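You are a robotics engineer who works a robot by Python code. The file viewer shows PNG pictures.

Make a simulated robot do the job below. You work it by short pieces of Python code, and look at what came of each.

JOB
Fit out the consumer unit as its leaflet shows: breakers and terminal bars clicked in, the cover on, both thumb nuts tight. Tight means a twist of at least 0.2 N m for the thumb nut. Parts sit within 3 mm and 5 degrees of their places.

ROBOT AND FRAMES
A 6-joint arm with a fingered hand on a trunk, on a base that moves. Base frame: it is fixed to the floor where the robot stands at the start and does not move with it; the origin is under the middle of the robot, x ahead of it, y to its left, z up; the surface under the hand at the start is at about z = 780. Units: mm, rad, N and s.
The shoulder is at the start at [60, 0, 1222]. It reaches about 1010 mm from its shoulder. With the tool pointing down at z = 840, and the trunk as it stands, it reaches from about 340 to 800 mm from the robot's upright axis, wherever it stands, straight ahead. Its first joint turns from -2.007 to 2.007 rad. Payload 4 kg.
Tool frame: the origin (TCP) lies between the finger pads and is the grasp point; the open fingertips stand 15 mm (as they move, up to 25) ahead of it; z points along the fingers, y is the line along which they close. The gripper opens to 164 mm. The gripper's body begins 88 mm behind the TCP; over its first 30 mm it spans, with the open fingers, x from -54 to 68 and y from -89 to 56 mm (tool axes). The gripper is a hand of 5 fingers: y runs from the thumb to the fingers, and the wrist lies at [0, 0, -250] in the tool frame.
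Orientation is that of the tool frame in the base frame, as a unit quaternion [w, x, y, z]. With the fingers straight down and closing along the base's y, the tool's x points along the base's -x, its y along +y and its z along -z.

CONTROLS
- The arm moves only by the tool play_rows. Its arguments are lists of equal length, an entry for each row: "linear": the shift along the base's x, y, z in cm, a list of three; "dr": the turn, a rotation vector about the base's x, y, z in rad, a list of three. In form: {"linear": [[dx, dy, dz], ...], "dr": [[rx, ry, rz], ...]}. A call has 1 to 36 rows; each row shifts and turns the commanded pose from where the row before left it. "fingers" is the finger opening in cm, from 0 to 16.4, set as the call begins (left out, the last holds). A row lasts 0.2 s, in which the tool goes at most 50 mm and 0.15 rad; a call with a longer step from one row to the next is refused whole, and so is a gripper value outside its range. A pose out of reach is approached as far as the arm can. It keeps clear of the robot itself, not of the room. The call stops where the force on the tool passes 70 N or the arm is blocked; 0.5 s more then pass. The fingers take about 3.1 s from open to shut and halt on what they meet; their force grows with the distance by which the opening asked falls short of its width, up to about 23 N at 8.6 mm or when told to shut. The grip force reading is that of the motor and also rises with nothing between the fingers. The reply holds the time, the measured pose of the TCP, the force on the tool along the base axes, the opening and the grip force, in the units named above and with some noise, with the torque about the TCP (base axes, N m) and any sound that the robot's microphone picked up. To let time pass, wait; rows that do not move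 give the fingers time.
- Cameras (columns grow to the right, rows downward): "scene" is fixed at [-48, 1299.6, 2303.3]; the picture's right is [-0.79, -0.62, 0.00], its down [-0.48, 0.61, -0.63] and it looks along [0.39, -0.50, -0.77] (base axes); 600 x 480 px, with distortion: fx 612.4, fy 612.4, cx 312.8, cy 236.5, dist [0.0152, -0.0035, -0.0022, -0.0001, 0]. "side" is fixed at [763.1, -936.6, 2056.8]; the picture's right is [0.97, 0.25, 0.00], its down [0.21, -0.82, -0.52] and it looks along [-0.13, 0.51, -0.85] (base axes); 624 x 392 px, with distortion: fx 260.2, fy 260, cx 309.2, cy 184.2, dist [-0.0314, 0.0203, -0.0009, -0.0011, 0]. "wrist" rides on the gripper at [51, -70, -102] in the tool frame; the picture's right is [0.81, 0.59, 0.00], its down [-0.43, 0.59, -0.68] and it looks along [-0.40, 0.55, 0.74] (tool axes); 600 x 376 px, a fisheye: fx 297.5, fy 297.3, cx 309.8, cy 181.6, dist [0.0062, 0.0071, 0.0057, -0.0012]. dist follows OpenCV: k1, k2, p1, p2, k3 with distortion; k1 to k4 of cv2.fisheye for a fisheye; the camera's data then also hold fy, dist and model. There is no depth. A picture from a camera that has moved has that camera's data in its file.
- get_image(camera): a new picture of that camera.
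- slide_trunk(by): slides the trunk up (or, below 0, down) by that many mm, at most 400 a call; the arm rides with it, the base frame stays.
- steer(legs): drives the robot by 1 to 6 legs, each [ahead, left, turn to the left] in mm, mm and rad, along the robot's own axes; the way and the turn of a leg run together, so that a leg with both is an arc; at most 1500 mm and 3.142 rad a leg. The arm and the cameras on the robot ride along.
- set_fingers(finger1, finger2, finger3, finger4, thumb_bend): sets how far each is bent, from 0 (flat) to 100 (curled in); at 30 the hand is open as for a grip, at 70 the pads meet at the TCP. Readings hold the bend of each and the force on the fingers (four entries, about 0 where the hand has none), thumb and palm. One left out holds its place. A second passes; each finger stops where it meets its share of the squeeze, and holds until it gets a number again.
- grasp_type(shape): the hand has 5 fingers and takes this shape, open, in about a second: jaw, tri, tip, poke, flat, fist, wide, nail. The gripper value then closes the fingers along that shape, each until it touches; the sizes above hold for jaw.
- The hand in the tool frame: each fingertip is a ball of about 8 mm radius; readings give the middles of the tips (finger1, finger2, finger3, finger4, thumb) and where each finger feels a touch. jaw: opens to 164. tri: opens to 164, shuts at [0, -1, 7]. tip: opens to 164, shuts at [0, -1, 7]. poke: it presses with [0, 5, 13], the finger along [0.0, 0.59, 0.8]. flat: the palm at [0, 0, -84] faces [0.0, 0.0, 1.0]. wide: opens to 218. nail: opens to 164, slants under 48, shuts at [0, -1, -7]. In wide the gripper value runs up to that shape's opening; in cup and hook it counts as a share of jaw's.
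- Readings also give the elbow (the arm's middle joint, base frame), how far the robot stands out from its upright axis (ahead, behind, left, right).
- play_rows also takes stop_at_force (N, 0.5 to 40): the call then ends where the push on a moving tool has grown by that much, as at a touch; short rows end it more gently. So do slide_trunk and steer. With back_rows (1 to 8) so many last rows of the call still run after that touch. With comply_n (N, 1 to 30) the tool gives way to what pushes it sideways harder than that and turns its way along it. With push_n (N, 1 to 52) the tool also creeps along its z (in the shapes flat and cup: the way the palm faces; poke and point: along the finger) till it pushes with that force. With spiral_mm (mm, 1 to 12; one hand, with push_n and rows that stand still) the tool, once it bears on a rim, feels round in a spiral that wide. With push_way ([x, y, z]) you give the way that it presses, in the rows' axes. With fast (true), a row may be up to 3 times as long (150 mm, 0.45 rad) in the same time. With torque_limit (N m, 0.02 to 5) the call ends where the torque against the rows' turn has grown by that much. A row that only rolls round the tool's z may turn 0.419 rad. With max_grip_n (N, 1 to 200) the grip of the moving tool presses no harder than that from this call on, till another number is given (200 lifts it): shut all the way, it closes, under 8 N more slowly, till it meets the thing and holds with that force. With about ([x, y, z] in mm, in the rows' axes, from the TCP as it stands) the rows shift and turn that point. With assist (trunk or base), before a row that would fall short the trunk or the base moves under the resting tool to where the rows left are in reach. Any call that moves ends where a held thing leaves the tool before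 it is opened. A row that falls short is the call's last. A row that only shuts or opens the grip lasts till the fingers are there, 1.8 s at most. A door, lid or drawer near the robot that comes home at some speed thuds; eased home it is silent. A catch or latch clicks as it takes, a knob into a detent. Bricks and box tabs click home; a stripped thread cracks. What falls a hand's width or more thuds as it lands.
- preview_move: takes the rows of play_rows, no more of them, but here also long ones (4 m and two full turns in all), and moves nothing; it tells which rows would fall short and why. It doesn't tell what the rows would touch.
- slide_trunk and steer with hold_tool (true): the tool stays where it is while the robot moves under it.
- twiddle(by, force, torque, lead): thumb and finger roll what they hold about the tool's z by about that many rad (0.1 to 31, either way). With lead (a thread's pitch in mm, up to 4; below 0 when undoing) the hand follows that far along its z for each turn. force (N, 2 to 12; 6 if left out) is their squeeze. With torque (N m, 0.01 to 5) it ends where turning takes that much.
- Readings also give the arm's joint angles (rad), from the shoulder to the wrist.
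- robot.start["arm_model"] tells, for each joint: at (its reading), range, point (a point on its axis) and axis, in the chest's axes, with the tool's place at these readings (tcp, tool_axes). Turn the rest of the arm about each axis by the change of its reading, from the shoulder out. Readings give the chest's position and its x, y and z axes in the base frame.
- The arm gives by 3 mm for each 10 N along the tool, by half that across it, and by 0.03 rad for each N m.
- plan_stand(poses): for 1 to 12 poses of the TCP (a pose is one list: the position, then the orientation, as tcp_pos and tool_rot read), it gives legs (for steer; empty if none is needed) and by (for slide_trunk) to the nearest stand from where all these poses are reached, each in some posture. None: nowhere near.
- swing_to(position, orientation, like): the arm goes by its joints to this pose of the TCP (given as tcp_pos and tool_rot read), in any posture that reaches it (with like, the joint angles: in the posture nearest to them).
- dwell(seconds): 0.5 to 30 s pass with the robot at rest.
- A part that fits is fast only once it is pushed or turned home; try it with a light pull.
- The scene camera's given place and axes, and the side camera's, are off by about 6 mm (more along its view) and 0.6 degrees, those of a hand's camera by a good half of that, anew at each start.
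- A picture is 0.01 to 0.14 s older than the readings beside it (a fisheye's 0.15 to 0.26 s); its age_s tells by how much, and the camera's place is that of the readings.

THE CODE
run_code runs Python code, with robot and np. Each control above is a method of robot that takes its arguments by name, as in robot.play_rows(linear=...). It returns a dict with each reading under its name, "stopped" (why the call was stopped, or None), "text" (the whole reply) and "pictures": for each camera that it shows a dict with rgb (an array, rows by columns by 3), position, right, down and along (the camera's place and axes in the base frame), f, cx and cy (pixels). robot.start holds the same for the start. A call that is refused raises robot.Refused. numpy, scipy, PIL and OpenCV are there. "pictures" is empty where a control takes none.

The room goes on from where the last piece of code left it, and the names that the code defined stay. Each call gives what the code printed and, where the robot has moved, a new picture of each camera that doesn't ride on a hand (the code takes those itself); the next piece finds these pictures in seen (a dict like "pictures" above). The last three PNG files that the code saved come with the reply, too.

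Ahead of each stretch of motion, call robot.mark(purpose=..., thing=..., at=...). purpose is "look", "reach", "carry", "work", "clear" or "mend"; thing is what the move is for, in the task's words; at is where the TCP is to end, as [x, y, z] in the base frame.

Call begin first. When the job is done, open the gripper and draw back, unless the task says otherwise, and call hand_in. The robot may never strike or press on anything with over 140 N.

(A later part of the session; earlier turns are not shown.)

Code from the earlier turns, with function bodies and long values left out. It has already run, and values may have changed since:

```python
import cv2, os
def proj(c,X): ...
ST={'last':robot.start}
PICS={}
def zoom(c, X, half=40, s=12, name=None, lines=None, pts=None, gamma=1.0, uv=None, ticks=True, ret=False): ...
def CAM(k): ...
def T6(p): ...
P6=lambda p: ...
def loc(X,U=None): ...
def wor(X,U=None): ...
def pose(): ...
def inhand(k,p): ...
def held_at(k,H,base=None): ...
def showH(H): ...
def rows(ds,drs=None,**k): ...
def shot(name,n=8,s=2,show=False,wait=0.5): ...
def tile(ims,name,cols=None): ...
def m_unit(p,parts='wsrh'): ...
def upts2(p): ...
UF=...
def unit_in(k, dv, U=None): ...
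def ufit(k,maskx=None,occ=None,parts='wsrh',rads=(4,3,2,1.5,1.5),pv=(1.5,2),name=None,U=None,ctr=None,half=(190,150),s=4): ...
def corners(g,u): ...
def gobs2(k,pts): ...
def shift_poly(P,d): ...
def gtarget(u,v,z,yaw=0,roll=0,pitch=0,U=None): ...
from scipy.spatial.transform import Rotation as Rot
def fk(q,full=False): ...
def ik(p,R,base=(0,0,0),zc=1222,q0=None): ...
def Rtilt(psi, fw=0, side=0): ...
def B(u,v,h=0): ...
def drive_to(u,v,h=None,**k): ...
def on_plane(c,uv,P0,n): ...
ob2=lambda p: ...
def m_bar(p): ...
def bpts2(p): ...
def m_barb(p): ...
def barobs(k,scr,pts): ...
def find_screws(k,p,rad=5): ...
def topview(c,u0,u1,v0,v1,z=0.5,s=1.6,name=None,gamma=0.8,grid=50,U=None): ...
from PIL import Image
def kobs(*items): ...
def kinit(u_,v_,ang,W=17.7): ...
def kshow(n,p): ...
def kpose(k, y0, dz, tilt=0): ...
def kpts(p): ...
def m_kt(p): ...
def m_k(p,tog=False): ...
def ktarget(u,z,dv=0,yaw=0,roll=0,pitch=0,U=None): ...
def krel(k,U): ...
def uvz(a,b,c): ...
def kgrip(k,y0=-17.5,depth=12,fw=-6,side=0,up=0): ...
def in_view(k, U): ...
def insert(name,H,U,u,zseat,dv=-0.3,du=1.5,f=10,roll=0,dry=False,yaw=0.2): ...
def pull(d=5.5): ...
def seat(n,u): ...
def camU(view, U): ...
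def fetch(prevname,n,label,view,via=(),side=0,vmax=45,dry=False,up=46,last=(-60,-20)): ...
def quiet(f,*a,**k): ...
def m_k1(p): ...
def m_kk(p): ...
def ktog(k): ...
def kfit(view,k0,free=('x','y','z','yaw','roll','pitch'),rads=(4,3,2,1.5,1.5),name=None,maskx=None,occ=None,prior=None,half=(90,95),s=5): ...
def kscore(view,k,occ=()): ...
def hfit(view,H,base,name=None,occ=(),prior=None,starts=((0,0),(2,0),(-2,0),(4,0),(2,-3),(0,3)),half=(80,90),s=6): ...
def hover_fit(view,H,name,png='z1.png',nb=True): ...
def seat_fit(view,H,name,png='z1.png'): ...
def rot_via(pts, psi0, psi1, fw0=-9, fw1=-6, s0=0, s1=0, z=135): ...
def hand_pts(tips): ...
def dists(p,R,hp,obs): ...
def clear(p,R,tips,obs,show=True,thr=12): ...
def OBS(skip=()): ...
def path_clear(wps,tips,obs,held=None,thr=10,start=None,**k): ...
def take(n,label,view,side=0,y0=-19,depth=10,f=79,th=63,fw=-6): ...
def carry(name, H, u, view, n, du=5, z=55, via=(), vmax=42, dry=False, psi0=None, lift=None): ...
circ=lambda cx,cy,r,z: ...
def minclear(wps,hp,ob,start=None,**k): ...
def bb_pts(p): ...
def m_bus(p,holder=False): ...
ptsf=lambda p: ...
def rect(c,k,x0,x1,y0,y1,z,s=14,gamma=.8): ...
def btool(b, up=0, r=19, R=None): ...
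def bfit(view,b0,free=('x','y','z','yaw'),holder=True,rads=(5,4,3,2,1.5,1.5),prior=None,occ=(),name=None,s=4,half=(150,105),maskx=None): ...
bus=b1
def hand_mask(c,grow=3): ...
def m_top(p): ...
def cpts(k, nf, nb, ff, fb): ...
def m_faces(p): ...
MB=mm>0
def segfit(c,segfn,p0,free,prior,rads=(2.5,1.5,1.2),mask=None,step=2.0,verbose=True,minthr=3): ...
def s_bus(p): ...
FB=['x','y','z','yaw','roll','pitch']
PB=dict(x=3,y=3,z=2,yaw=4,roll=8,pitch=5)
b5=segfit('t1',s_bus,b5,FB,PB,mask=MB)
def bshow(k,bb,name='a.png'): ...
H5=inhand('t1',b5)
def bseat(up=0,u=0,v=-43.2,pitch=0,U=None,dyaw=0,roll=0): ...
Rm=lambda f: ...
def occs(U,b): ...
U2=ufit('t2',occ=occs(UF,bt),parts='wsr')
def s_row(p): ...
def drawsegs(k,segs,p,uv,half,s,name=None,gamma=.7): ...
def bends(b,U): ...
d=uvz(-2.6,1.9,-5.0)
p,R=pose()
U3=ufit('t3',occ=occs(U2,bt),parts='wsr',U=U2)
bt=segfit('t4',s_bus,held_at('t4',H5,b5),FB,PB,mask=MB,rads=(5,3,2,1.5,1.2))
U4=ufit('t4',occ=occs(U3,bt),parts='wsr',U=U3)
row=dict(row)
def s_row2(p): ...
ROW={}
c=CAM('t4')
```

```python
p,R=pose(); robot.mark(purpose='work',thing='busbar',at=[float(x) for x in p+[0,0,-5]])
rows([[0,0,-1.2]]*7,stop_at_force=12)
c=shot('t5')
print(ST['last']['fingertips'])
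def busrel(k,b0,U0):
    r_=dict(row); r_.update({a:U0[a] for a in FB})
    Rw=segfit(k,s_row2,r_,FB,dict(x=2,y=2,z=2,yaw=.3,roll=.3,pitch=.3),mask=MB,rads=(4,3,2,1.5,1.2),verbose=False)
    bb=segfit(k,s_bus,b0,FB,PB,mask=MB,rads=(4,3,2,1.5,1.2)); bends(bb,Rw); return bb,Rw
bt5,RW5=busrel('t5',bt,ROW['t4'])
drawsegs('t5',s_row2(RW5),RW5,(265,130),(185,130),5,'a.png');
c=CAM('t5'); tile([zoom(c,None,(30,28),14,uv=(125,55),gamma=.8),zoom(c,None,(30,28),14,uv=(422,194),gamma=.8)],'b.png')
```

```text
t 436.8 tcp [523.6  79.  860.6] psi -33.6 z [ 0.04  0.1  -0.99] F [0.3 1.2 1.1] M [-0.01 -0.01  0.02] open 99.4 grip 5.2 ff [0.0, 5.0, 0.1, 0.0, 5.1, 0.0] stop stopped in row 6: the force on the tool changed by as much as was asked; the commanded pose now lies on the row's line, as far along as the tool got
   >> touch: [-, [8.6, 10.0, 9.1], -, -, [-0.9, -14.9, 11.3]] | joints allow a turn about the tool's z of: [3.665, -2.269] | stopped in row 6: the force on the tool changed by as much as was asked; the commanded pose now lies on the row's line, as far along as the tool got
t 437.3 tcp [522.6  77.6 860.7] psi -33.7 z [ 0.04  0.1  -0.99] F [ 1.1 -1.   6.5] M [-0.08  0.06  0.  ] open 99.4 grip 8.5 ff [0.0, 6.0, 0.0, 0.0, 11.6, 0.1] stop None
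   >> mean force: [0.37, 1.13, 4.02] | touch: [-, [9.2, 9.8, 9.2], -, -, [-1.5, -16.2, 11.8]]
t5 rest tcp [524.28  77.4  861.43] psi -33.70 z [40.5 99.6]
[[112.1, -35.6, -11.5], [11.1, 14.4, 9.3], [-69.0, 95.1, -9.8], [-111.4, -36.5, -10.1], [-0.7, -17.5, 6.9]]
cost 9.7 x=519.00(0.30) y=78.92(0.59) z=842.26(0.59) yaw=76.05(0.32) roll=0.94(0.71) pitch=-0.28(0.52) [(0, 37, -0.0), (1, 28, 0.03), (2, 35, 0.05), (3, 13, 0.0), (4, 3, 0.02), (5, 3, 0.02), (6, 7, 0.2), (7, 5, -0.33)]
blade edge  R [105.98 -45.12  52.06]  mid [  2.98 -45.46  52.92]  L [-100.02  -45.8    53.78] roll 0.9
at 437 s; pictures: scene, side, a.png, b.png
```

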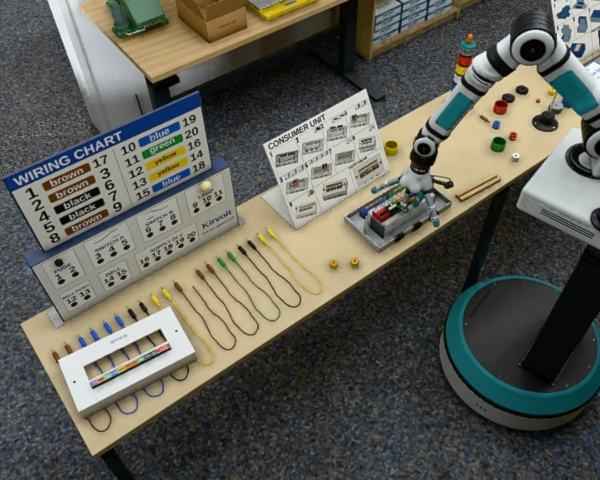

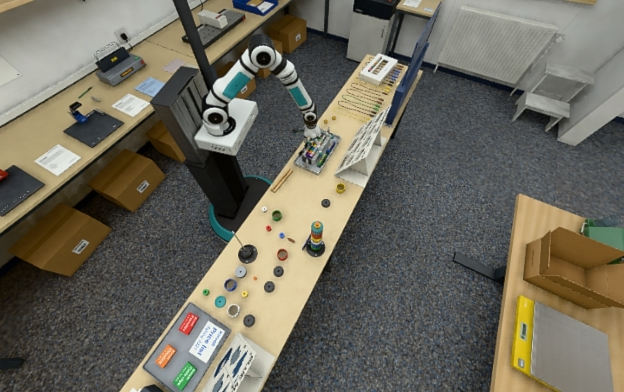

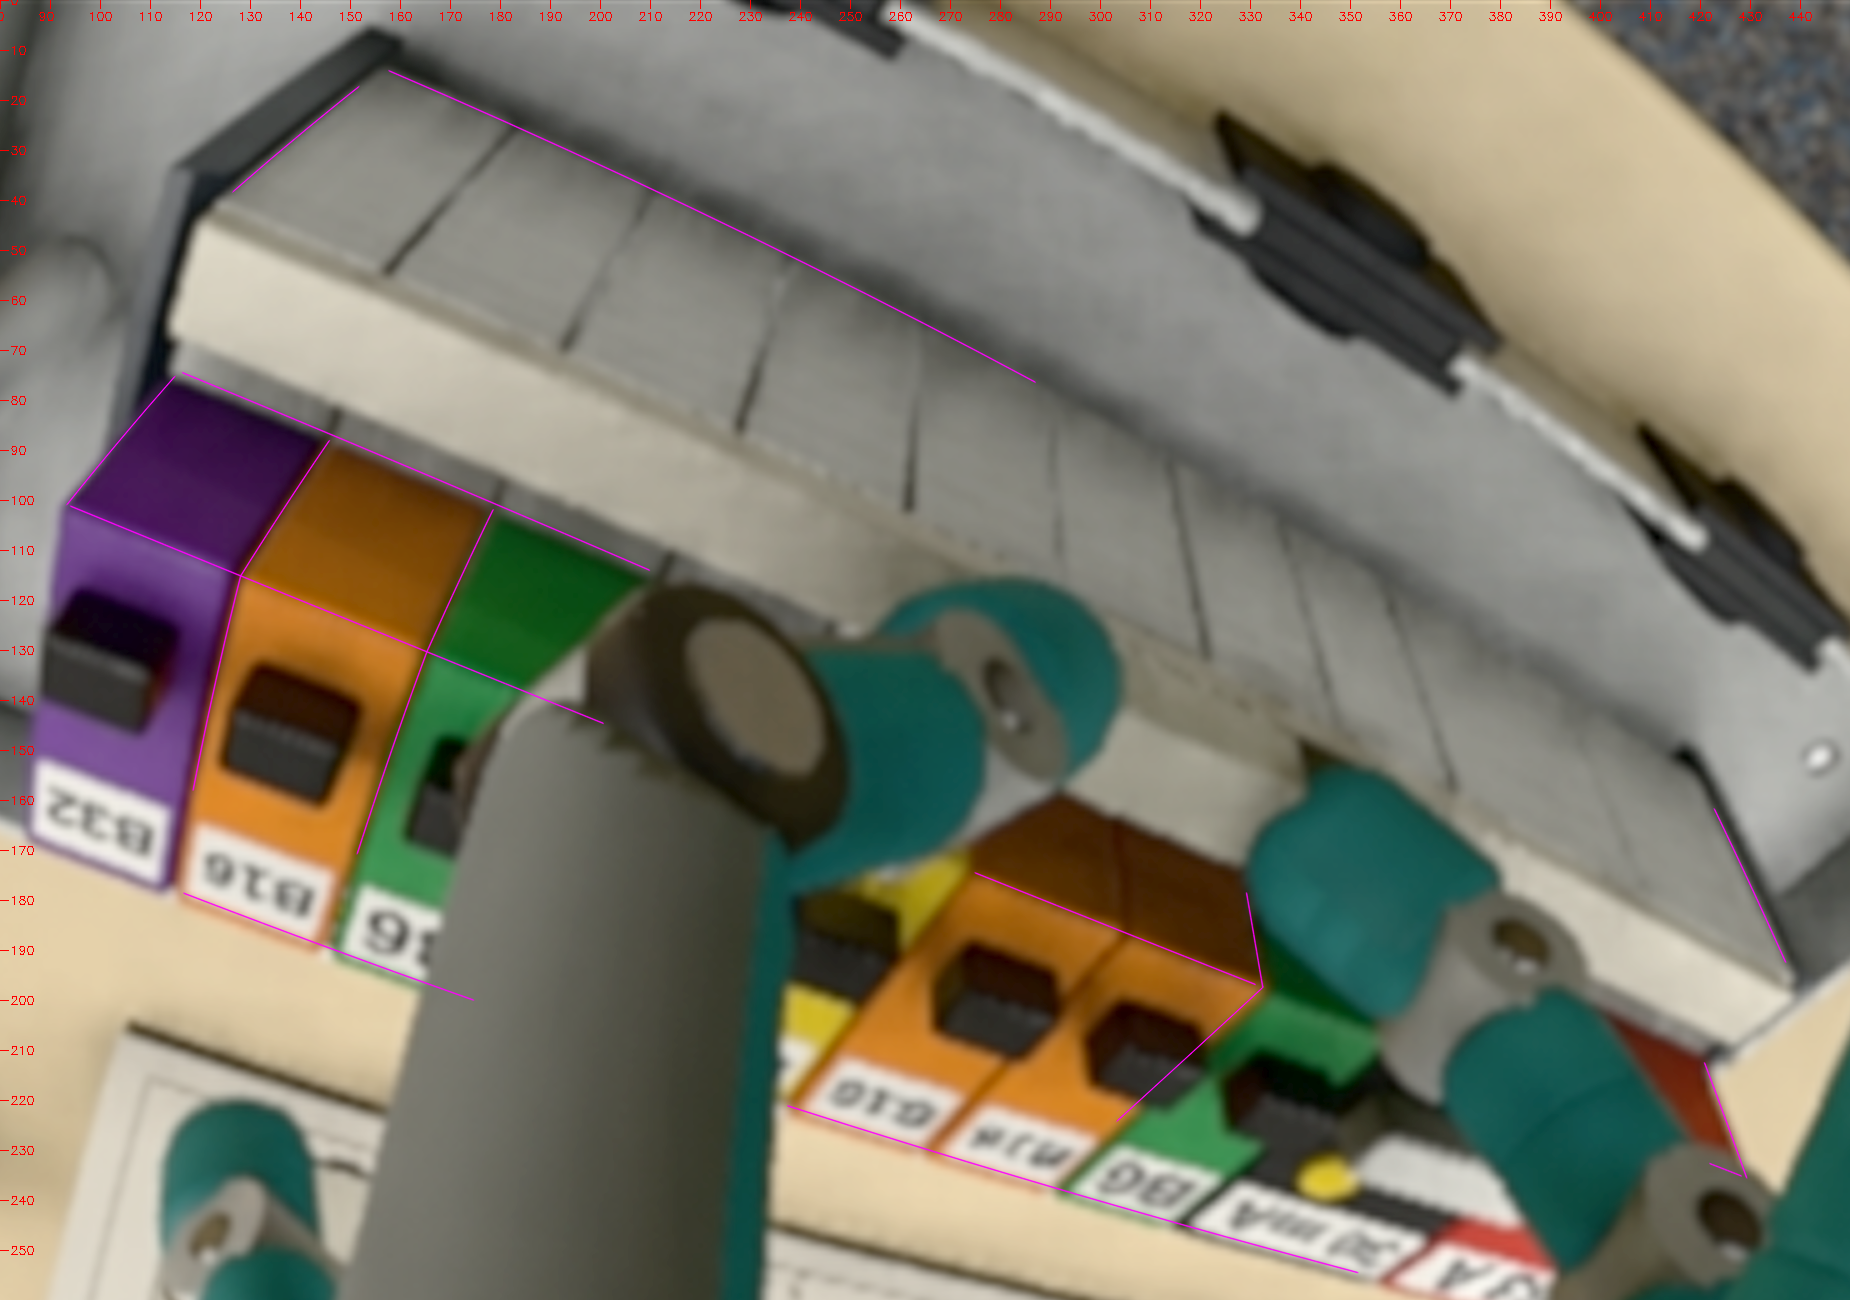

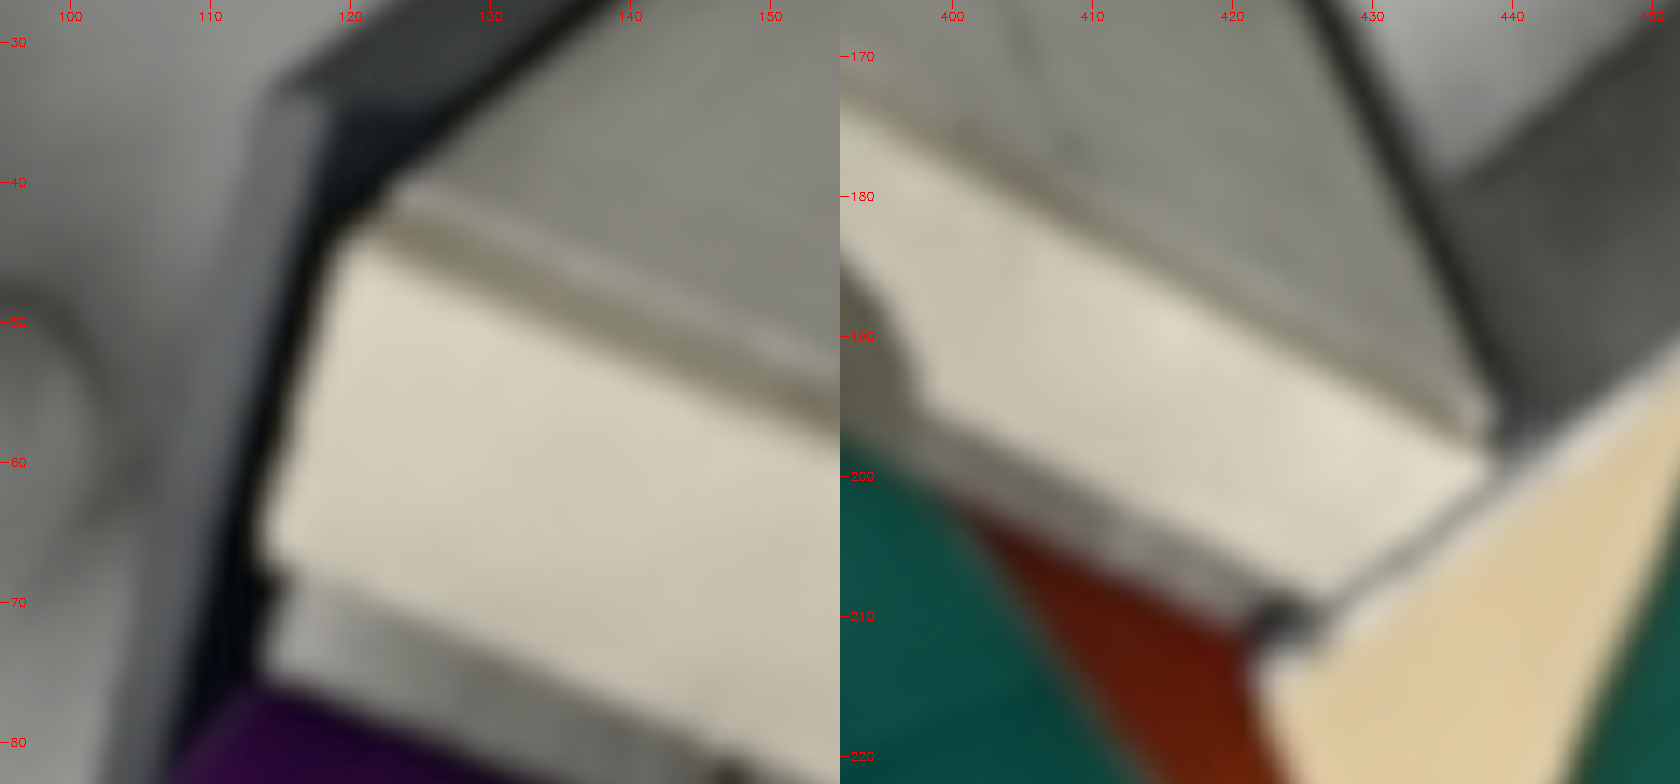

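```python
import os,glob
print(sorted(glob.glob('*.png'))[:200]); print(list(PICS)); print([k for k in ST])
c=CAM('t5'); print(loc(np.array(c['position']),RW5))
```

```text
['a.png', 'b.png', 'b1a.png', 'b1c.png', 'b2b.png', 'b2d.png', 'c.png', 'f-5.png', 'f0.png', 'f5.png', 'g1a.png', 'g1d.png', 'g1e.png', 'g2a.png', 'g2c.png', 'g2o.png', 'g2p.png', 'g2q.png', 'g2s.png', 'g2z.png', 'g3a.png', 'g3b.png', 'g3c.png', 'g3d.png', 'g3h.png', 'g3i.png', 'g3j.png', 'g3n.png', 'ga1.png', 'ga3.png', 'gb1.png', 'k1.png', 'k2.png', 'k3.png', 'o1.png', 'p1.png', 'q0.png', 'r1b.png', 'r2.png', 'r3.png', 'r4.png', 'r5.png', 's1.png', 's4.png', 't1.png', 't2.png', 'u1.png', 'v1.png', 'w1.png', 'w2.png', 'y1.png', 'z1.png', 'z2.png', 'z3.png']
['w1', 'w2', 'w3', 'g1a', 'w0', 'g1b', 'g1c', 'g1d', 'g1e', 'g1f', 'g1g', 'g1h', 'g1i', 'g1j', 'g1k', 'g1l', 'g1m', 'g1n', 'g1o', 'g2a', 'g2b', 'g2c', 'g2d', 'g2e', 'g2f', 'g2g', 'g2h', 'g2i', 'g2j', 'g2k', 'g2l', 'g2m', 'g2n', 'g2o', 'g2p', 'g2q', 'g2r', 'g2s', 'g2t', 'g2u', 'g2v', 'g2w', 'g2x', 'g2y', 'g2z', 'g3a', 'g3b', 'g3c', 'g3d', 'g3e', 'g3f', 'g3g', 'g3h', 'g3i', 'g3j', 'g3k', 'g3l', 'g3m', 'g3n', 'g3o', 'g3p', 'g3q', 'g3r', 'b1a', 'b1b', 'b1c', 'b1d', 'b1e', 'b1f', 'b1g', 'b1h', 'b1i', 'k0', 'b2a', 'b2b', 'b2c', 'k1', 'b2d', 'b2e', 'b2f', 'b2g', 'b2h', 'r1a', 'r1b', 'r2', 'r3', 'r4', 'r5', 'r6', 'k2', 'k3', 'k4', 'ga1', 'ga2', 'ga3', 'ga4', 'o1', 'o2', 'o3', 'o4', 'p1', 'p2', 'p3', 'p4', 'y1', 'y2', 'y3', 'y4', 'u1', 'u2', 'u3', 'u4', 'gb1', 'gb2', 'gb3', 'gb4', 'q0', 'q1', 'q2', 'q3', 'q4', 'q5', 'v1', 'v2', 'v3', 'v4', 'v5', 's1', 's2', 's3', 's4', 's5', 's6', 't1', 't2', 't3', 't4', 't5']
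['last', 'rest', 'thumbonly', 'busmask']
[  67.55 -118.3   181.25]
at 437 s; pictures: none, as the robot has not moved
```

```python
t_=wor([0,165,0],UF); Rl=T6(P6(UF))[1]@Rot.from_rotvec([-np.arctan2(135,268),0,0]).as_matrix()
def leaf(k,s=3,x0=-320,x1=120,z0=0,z1=310):
    c=CAM(k); xs=np.arange(x0,x1,1/s); zs=np.arange(z1,z0,-1/s); X,Z=np.meshgrid(xs,zs)
    P_=t_+np.c_[X.ravel(),0*X.ravel(),Z.ravel()]@Rl.T; u=proj(c,P_).astype(np.float32)
    return cv2.remap(c['rgb'],u[:,0].reshape(X.shape),u[:,1].reshape(X.shape),cv2.INTER_CUBIC)
# rank stored views by resolution on the leaflet's middle
res=[]
for k in PICS:
    c=CAM(k)
    if c.get('model')!='fisheye': continue
    A=t_+Rl@[-40,0,130]; u=proj(c,A); d=np.linalg.norm(proj(c,A+Rl@[10,0,0])-u)*np.linalg.norm(proj(c,A+Rl@[0,0,10])-u)
    if 20<u[0]<580 and 20<u[1]<330: res.append((round(d,1),k,u.round()))
print(sorted(res,key=lambda a:-a[0])[:25])
Image.fromarray(leaf('w1')).save('a.png'); Image.fromarray(leaf('w2')).save('b.png'); Image.fromarray(leaf('w3')).save('c.png')
```

```text
[(np.float64(174.0), 'b2e', array([577., 319.])), (np.float64(172.6), 'b2d', array([576., 311.])), (np.float64(170.8), 'b2h', array([557., 304.])), (np.float64(167.6), 'b2g', array([557., 301.])), (np.float64(136.5), 'gb4', array([578., 312.])), (np.float64(117.5), 'p3', array([505., 307.])), (np.float64(116.0), 'o3', array([486., 323.])), (np.float64(115.0), 'u3', array([531., 292.])), (np.float64(114.5), 'y3', array([513., 301.])), (np.float64(113.8), 'gb3', array([555., 275.])), (np.float64(109.0), 'ga3', array([461., 327.])), (np.float64(105.8), 'q3', array([561., 263.])), (np.float64(98.5), 'k0', array([553., 188.])), (np.float64(92.7), 'w2', array([349., 167.])), (np.float64(86.0), 'r4', array([392., 329.])), (np.float64(76.6),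 'w3', array([188., 165.])), (np.float64(63.4), 'g2z', array([491., 328.])), (np.float64(61.8), 'g2l', array([559., 302.])), (np.float64(61.5), 'g3n', array([560., 247.])), (np.float64(36.4), 'q1', array([508., 298.])), (np.float64(26.4), 'w1', array([381., 241.])), (np.float64(26.4), 'q0', array([412., 329.])), (np.float64(9.2), 'p1', array([570., 328.])), (np.float64(8.5), 'w0', array([270., 309.]))]
at 437 s; pictures: a.png, b.png, c.png
```

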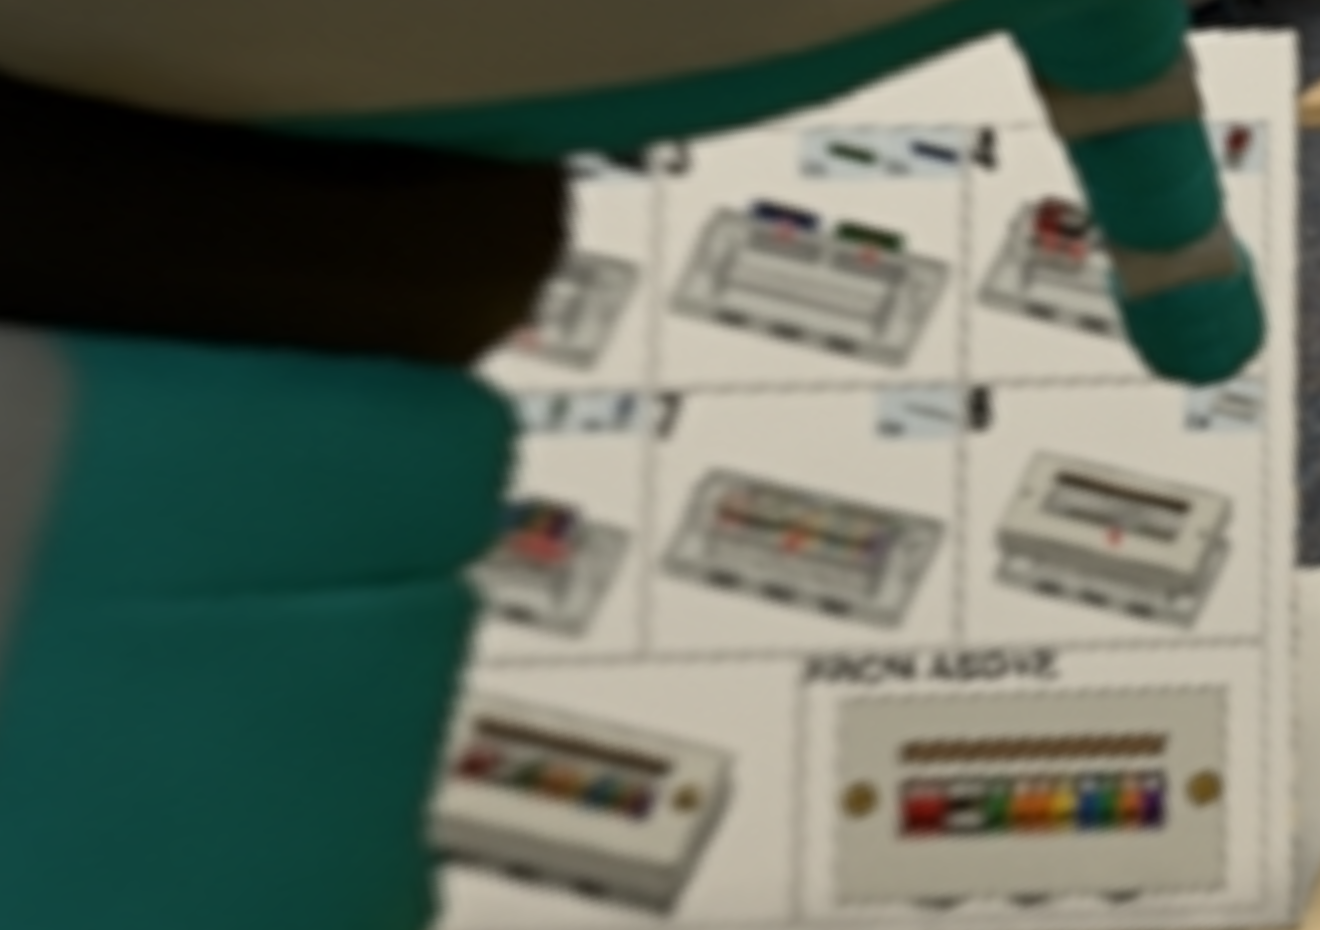

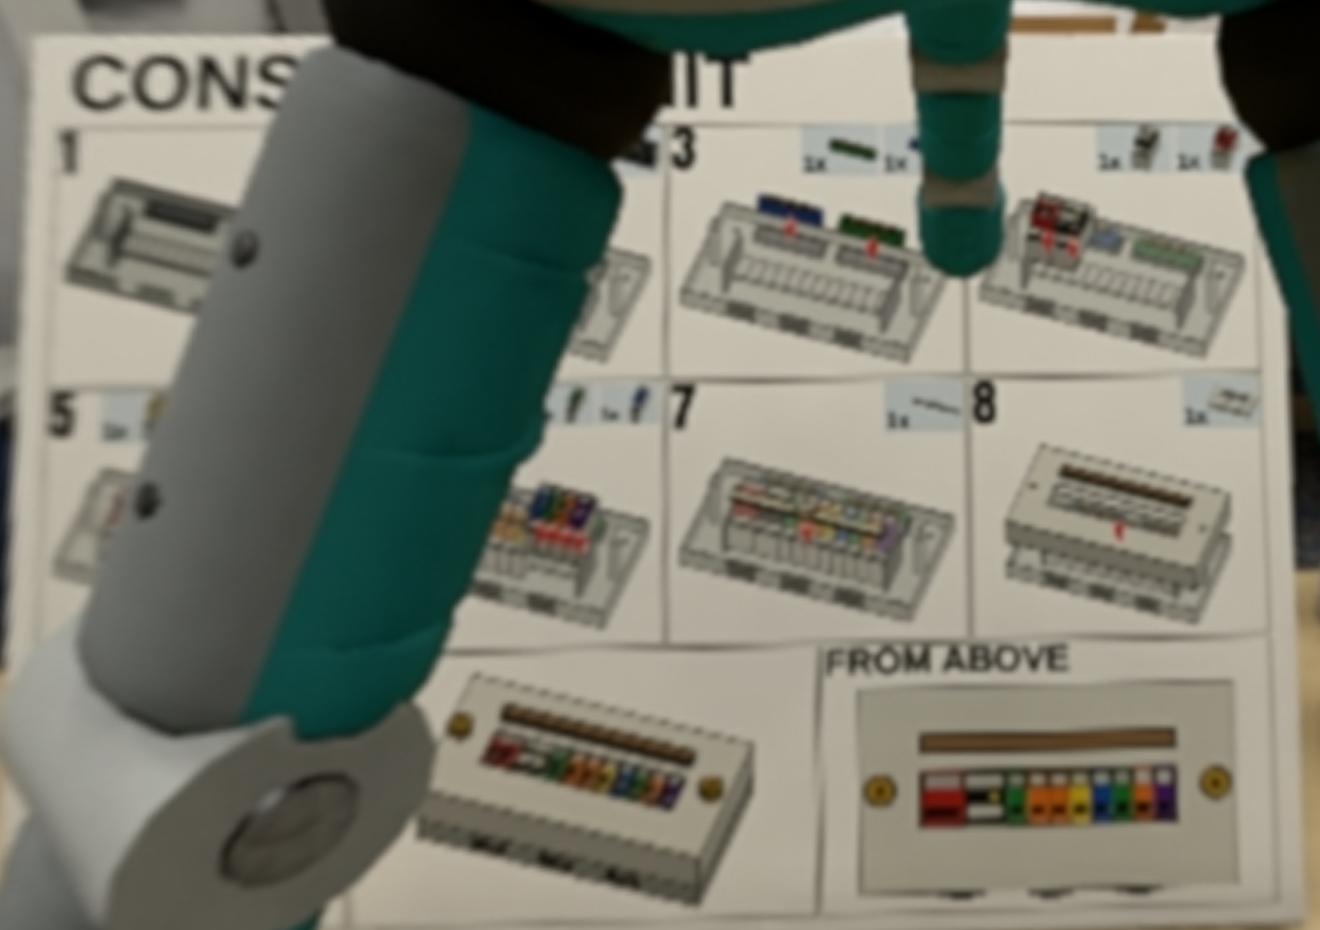

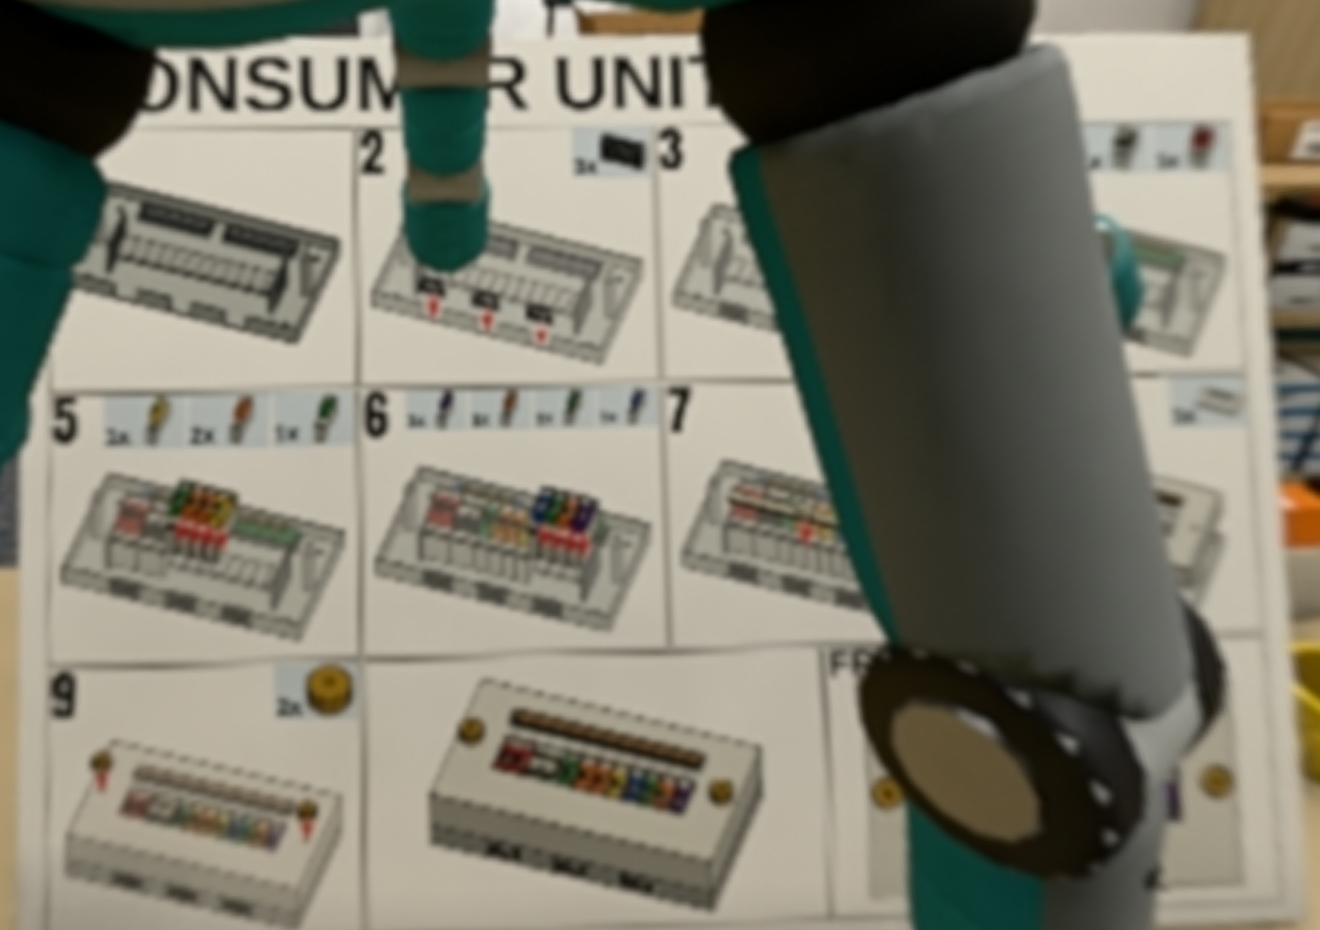

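```python
print({k:round(float(v),2) for k,v in bus.items()})
t,Rb=T6(P6(bus)); ST['busmask']=False; ST['thumbonly']=False
good=[]
for k in PICS:
    if k in('s5','s6','t1','t2','t3','t4','t5'): continue
    c=CAM(k)
    if c.get('model')!='fisheye' or 'state' not in c: continue
    E=np.array([t+Rb@[sx*105,0,4] for sx in(-1,1)]); u=proj(c,E)
    if ((u[:,0]>8)&(u[:,0]<592)&(u[:,1]>8)&(u[:,1]<368)).all() and (((E-c['position'])@np.array(c['along']))>0).all():
        m=hand_mask(c,2); vis=[not m[int(a[1]),int(a[0])] for a in u]
        if all(vis): good.append(k); print(k,u.round().tolist(),'dist %.0f'%np.linalg.norm(t-c['position']),loc(np.array(c['position']),UF).round())
ST['busmask']=True
```

```text
{'roll': 0.0, 'pitch': 0.0, 'x': 407.44, 'y': -193.13, 'z': 796.16, 'yaw': 71.44, 'L': 208.31, 'W': 11.61, 'H': 4.81, 'l': 23.02, 'w': 11.56, 'h': 10.04, 'Lb': 207.5, 't': 2.5, 'D': 10.27, 'hx': -0.13, 'hy': 0.06, 'hl': 176.55, 'hw': 30.52}
w0 [[326.0, 104.0], [355.0, 197.0]] dist 519 [ 604. -145.  427.]
g3a [[26.0, 315.0], [35.0, 311.0]] dist 1306 [-998. -146.  209.]
g3m [[61.0, 305.0], [74.0, 291.0]] dist 907 [-589. -112.  226.]
k0 [[65.0, 141.0], [160.0, 28.0]] dist 351 [ 57. -36. 272.]
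r4 [[41.0, 225.0], [82.0, 176.0]] dist 487 [-141.  -57.  236.]
r5 [[26.0, 248.0], [61.0, 205.0]] dist 468 [-142.  -58.  188.]
r6 [[26.0, 248.0], [61.0, 206.0]] dist 469 [-143.  -57.  188.]
k3 [[51.0, 222.0], [101.0, 167.0]] dist 454 [-103.  -47.  237.]
k4 [[34.0, 242.0], [75.0, 192.0]] dist 438 [-107.  -50.  193.]
ga4 [[41.0, 236.0], [88.0, 180.0]] dist 416 [-80. -46. 198.]
o4 [[40.0, 240.0], [92.0, 178.0]] dist 396 [-58. -44. 198.]
p4 [[30.0, 253.0], [89.0, 178.0]] dist 373 [-28. -41. 203.]
y1 [[549.0, 296.0], [512.0, 344.0]] dist 726 [898. 254. 229.]
y2 [[559.0, 318.0], [517.0, 363.0]] dist 710 [895. 252. 185.]
y4 [[35.0, 242.0], [99.0, 165.0]] dist 361 [-16. -46. 201.]
s1 [[164.0, 22.0], [423.0, 182.0]] dist 189 [ 341. -157.  184.]
at 437 s; pictures: none, as the robot has not moved
```

```python
ims=[]
for k in['k0','w0','y4','p4','s1']:
    c=CAM(k); u=proj(c,np.array([t+Rb@[sx*105,0,4] for sx in(-1,1)]))
    for a in u: ims.append(zoom(c,None,(18,15),10,uv=a,gamma=.8,lines=[(t+Rb@[sx*104.15,-5.8,4.8],t+Rb@[sx*104.15,5.8,4.8]) for sx in(-1,1)]))
tile(ims,'a.png',4)
```

```text
at 437 s; pictures: a.png
```

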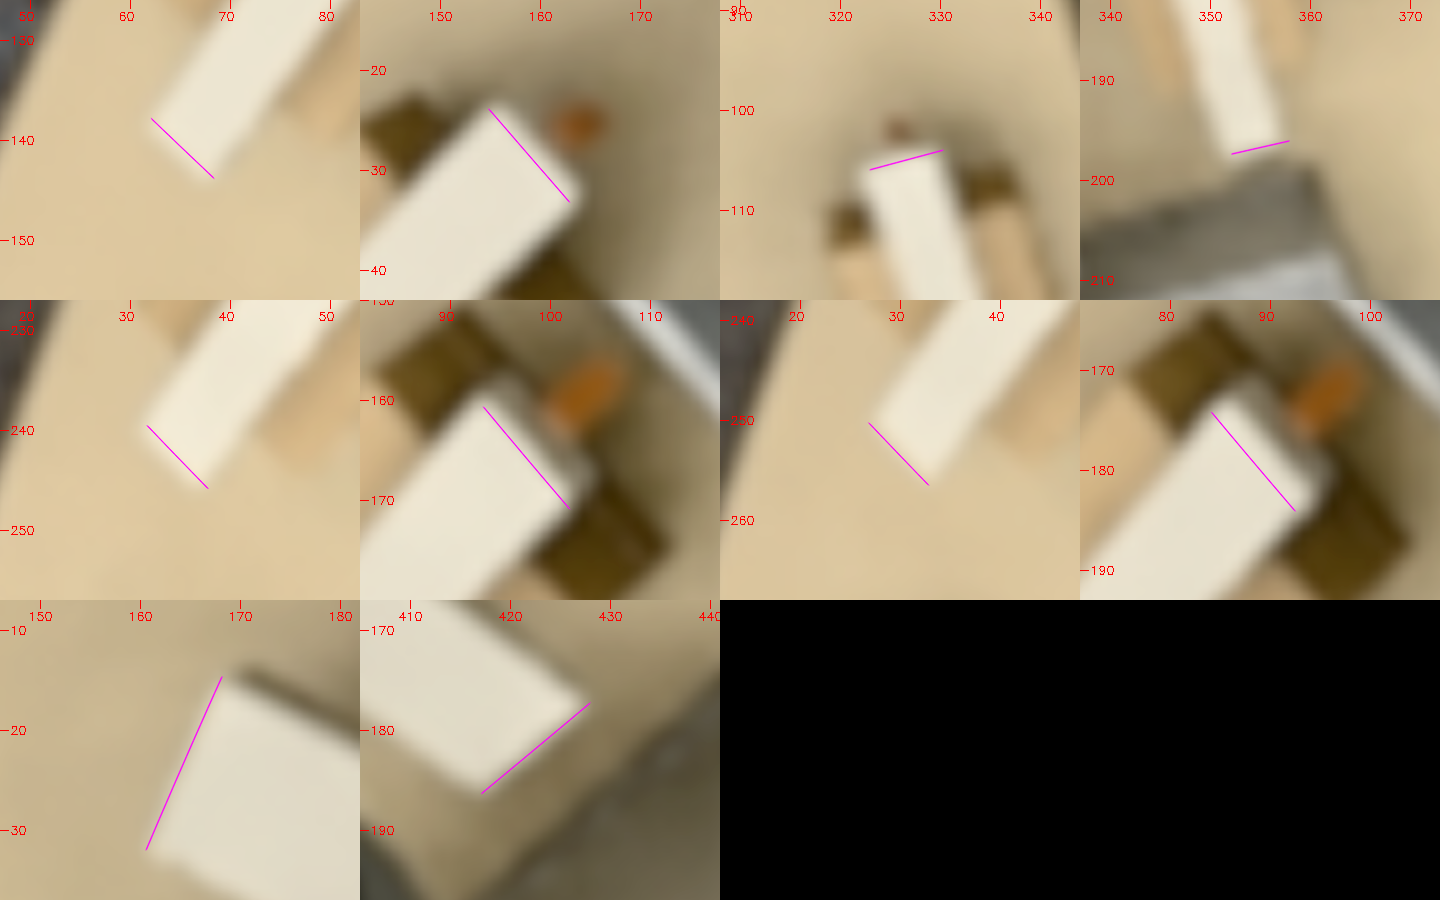

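```python
p,R=pose(); robot.mark(purpose='work',thing='busbar',at=[float(x) for x in p+uvz(-2.6,0.5,-4)])
r=rows([uvz(-1.4,0.3,0),uvz(-1.2,0.2,-0.5)]+[[0,0,-1.5]]*9,stop_at_force=28)
print(r['text'])
c=shot('t6')
print(ST['last']['fingertips'])
bt6,RW6=busrel('t6',bt5,RW5)
drawsegs('t6',s_row2(RW6),RW6,(265,130),(185,130),5,'a.png');
c=CAM('t6'); tile([zoom(c,None,(30,28),14,uv=(125,55),gamma=.8),zoom(c,None,(30,28),14,uv=(422,194),gamma=.8)],'b.png')
```

```text
t 439.8 tcp [524.9  80.9 861.3] psi -33.7 z [ 0.04  0.09 -0.99] F [-0.3  1.2  2.6] M [ 0.02  0.01 -0.01] open 99.3 grip 3.3 ff [0.1, 3.8, 0.0, 0.0, 2.8, 0.0] stop stopped in row 10: the force on the tool changed by as much as was asked; the commanded pose now lies on the row's line, as far along as the tool got
   >> touch: [-, [8.3, 8.7, 9.2], -, -, [-0.5, -16.3, 11.4]] | joints allow a turn about the tool's z of: [3.665, -2.269] | stopped in row 10: the force on the tool changed by as much as was asked; the commanded pose now lies on the row's line, as far along as the tool got
time_s: 439.8
tcp_pos: [524.9, 80.9, 861.3]
tool_rot: [0.004, 0.289, 0.956, 0.049]
wrist_force: [-0.3, 1.2, 2.6]
moment: [0.02, 0.01, -0.01]
opening: 99.3
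grip_force: 3.3
shape: fingers
bend: [1.0, 65.0, 0.0, 5.0, 65.0]
finger forces: [0.1, 3.8, 0.0, 0.0, 2.8, 0.0]
fingertips: [[112.1, -35.6, -11.5], [11.3, 14.7, 7.3], [-69.0, 95.1, -9.8], [-111.4, -36.5, -10.1], [0.3, -20.1, 7.0]]
touch: [-, [8.3, 8.7, 9.2], -, -, [-0.5, -16.3, 11.4]]
joint angles: [-0.487, 0.695, 0.0, 2.032, 0.195, 0.347, -0.686]
elbow: [334.7, -36.9, 1465.0]
joints allow a turn about the tool's z of: [3.665, -2.269]
trunk travel left (down, up): [-748.0, 242.0]
robot x, y, heading: [49.8, -158.7, -0.01]
stands out: [595.0, 349.0, 319.0, 319.0]
chest position: [52.0, -151.7, 1219.2]
chest axes: [[1.0, -0.0074, -0.0012], [0.0074, 1.0, -0.0017], [0.0013, 0.0017, 1.0]]
stopped in row 10: the force on the tool changed by as much as was asked; the commanded pose now lies on the row's line, as far along as the tool got
t 440.3 tcp [522.6  79.3 859.5] psi -33.7 z [ 0.04  0.11 -0.99] F [-0.5 -0.7  2.3] M [0.06 0.02 0.03] open 99.1 grip 6.5 ff [0.0, 6.9, 0.0, 0.0, 7.2, 0.0] stop None
   >> mean force: [-0.66, 1.06, 2.08] | touch: [-, [5.9, 10.0, 7.7], -, -, [2.1, -13.7, 5.8]]
t6 rest tcp [523.19  78.95 860.26] psi -33.72 z [ 36.7 106. ]
[[112.1, -35.6, -11.5], [7.2, 14.8, 5.5], [-69.0, 95.1, -9.8], [-111.4, -36.5, -10.1], [-0.2, -18.3, 6.2]]
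cost 10.1 x=518.99(0.33) y=79.04(0.68) z=841.17(0.66) yaw=76.34(0.37) roll=2.58(0.84) pitch=-1.06(0.59) [(0, 37, -0.04), (1, 26, 0.08), (2, 29, 0.04), (3, 12, -0.12), (4, 3, -0.01), (5, 3, 0.05), (6, 6, 0.42), (7, 5, -0.71)]
blade edge  R [105.46 -43.67  50.15]  mid [  2.48 -44.59  52.32]  L [-100.49  -45.51   54.5 ] roll 2.6
at 440 s; pictures: scene, side, a.png, b.png
```

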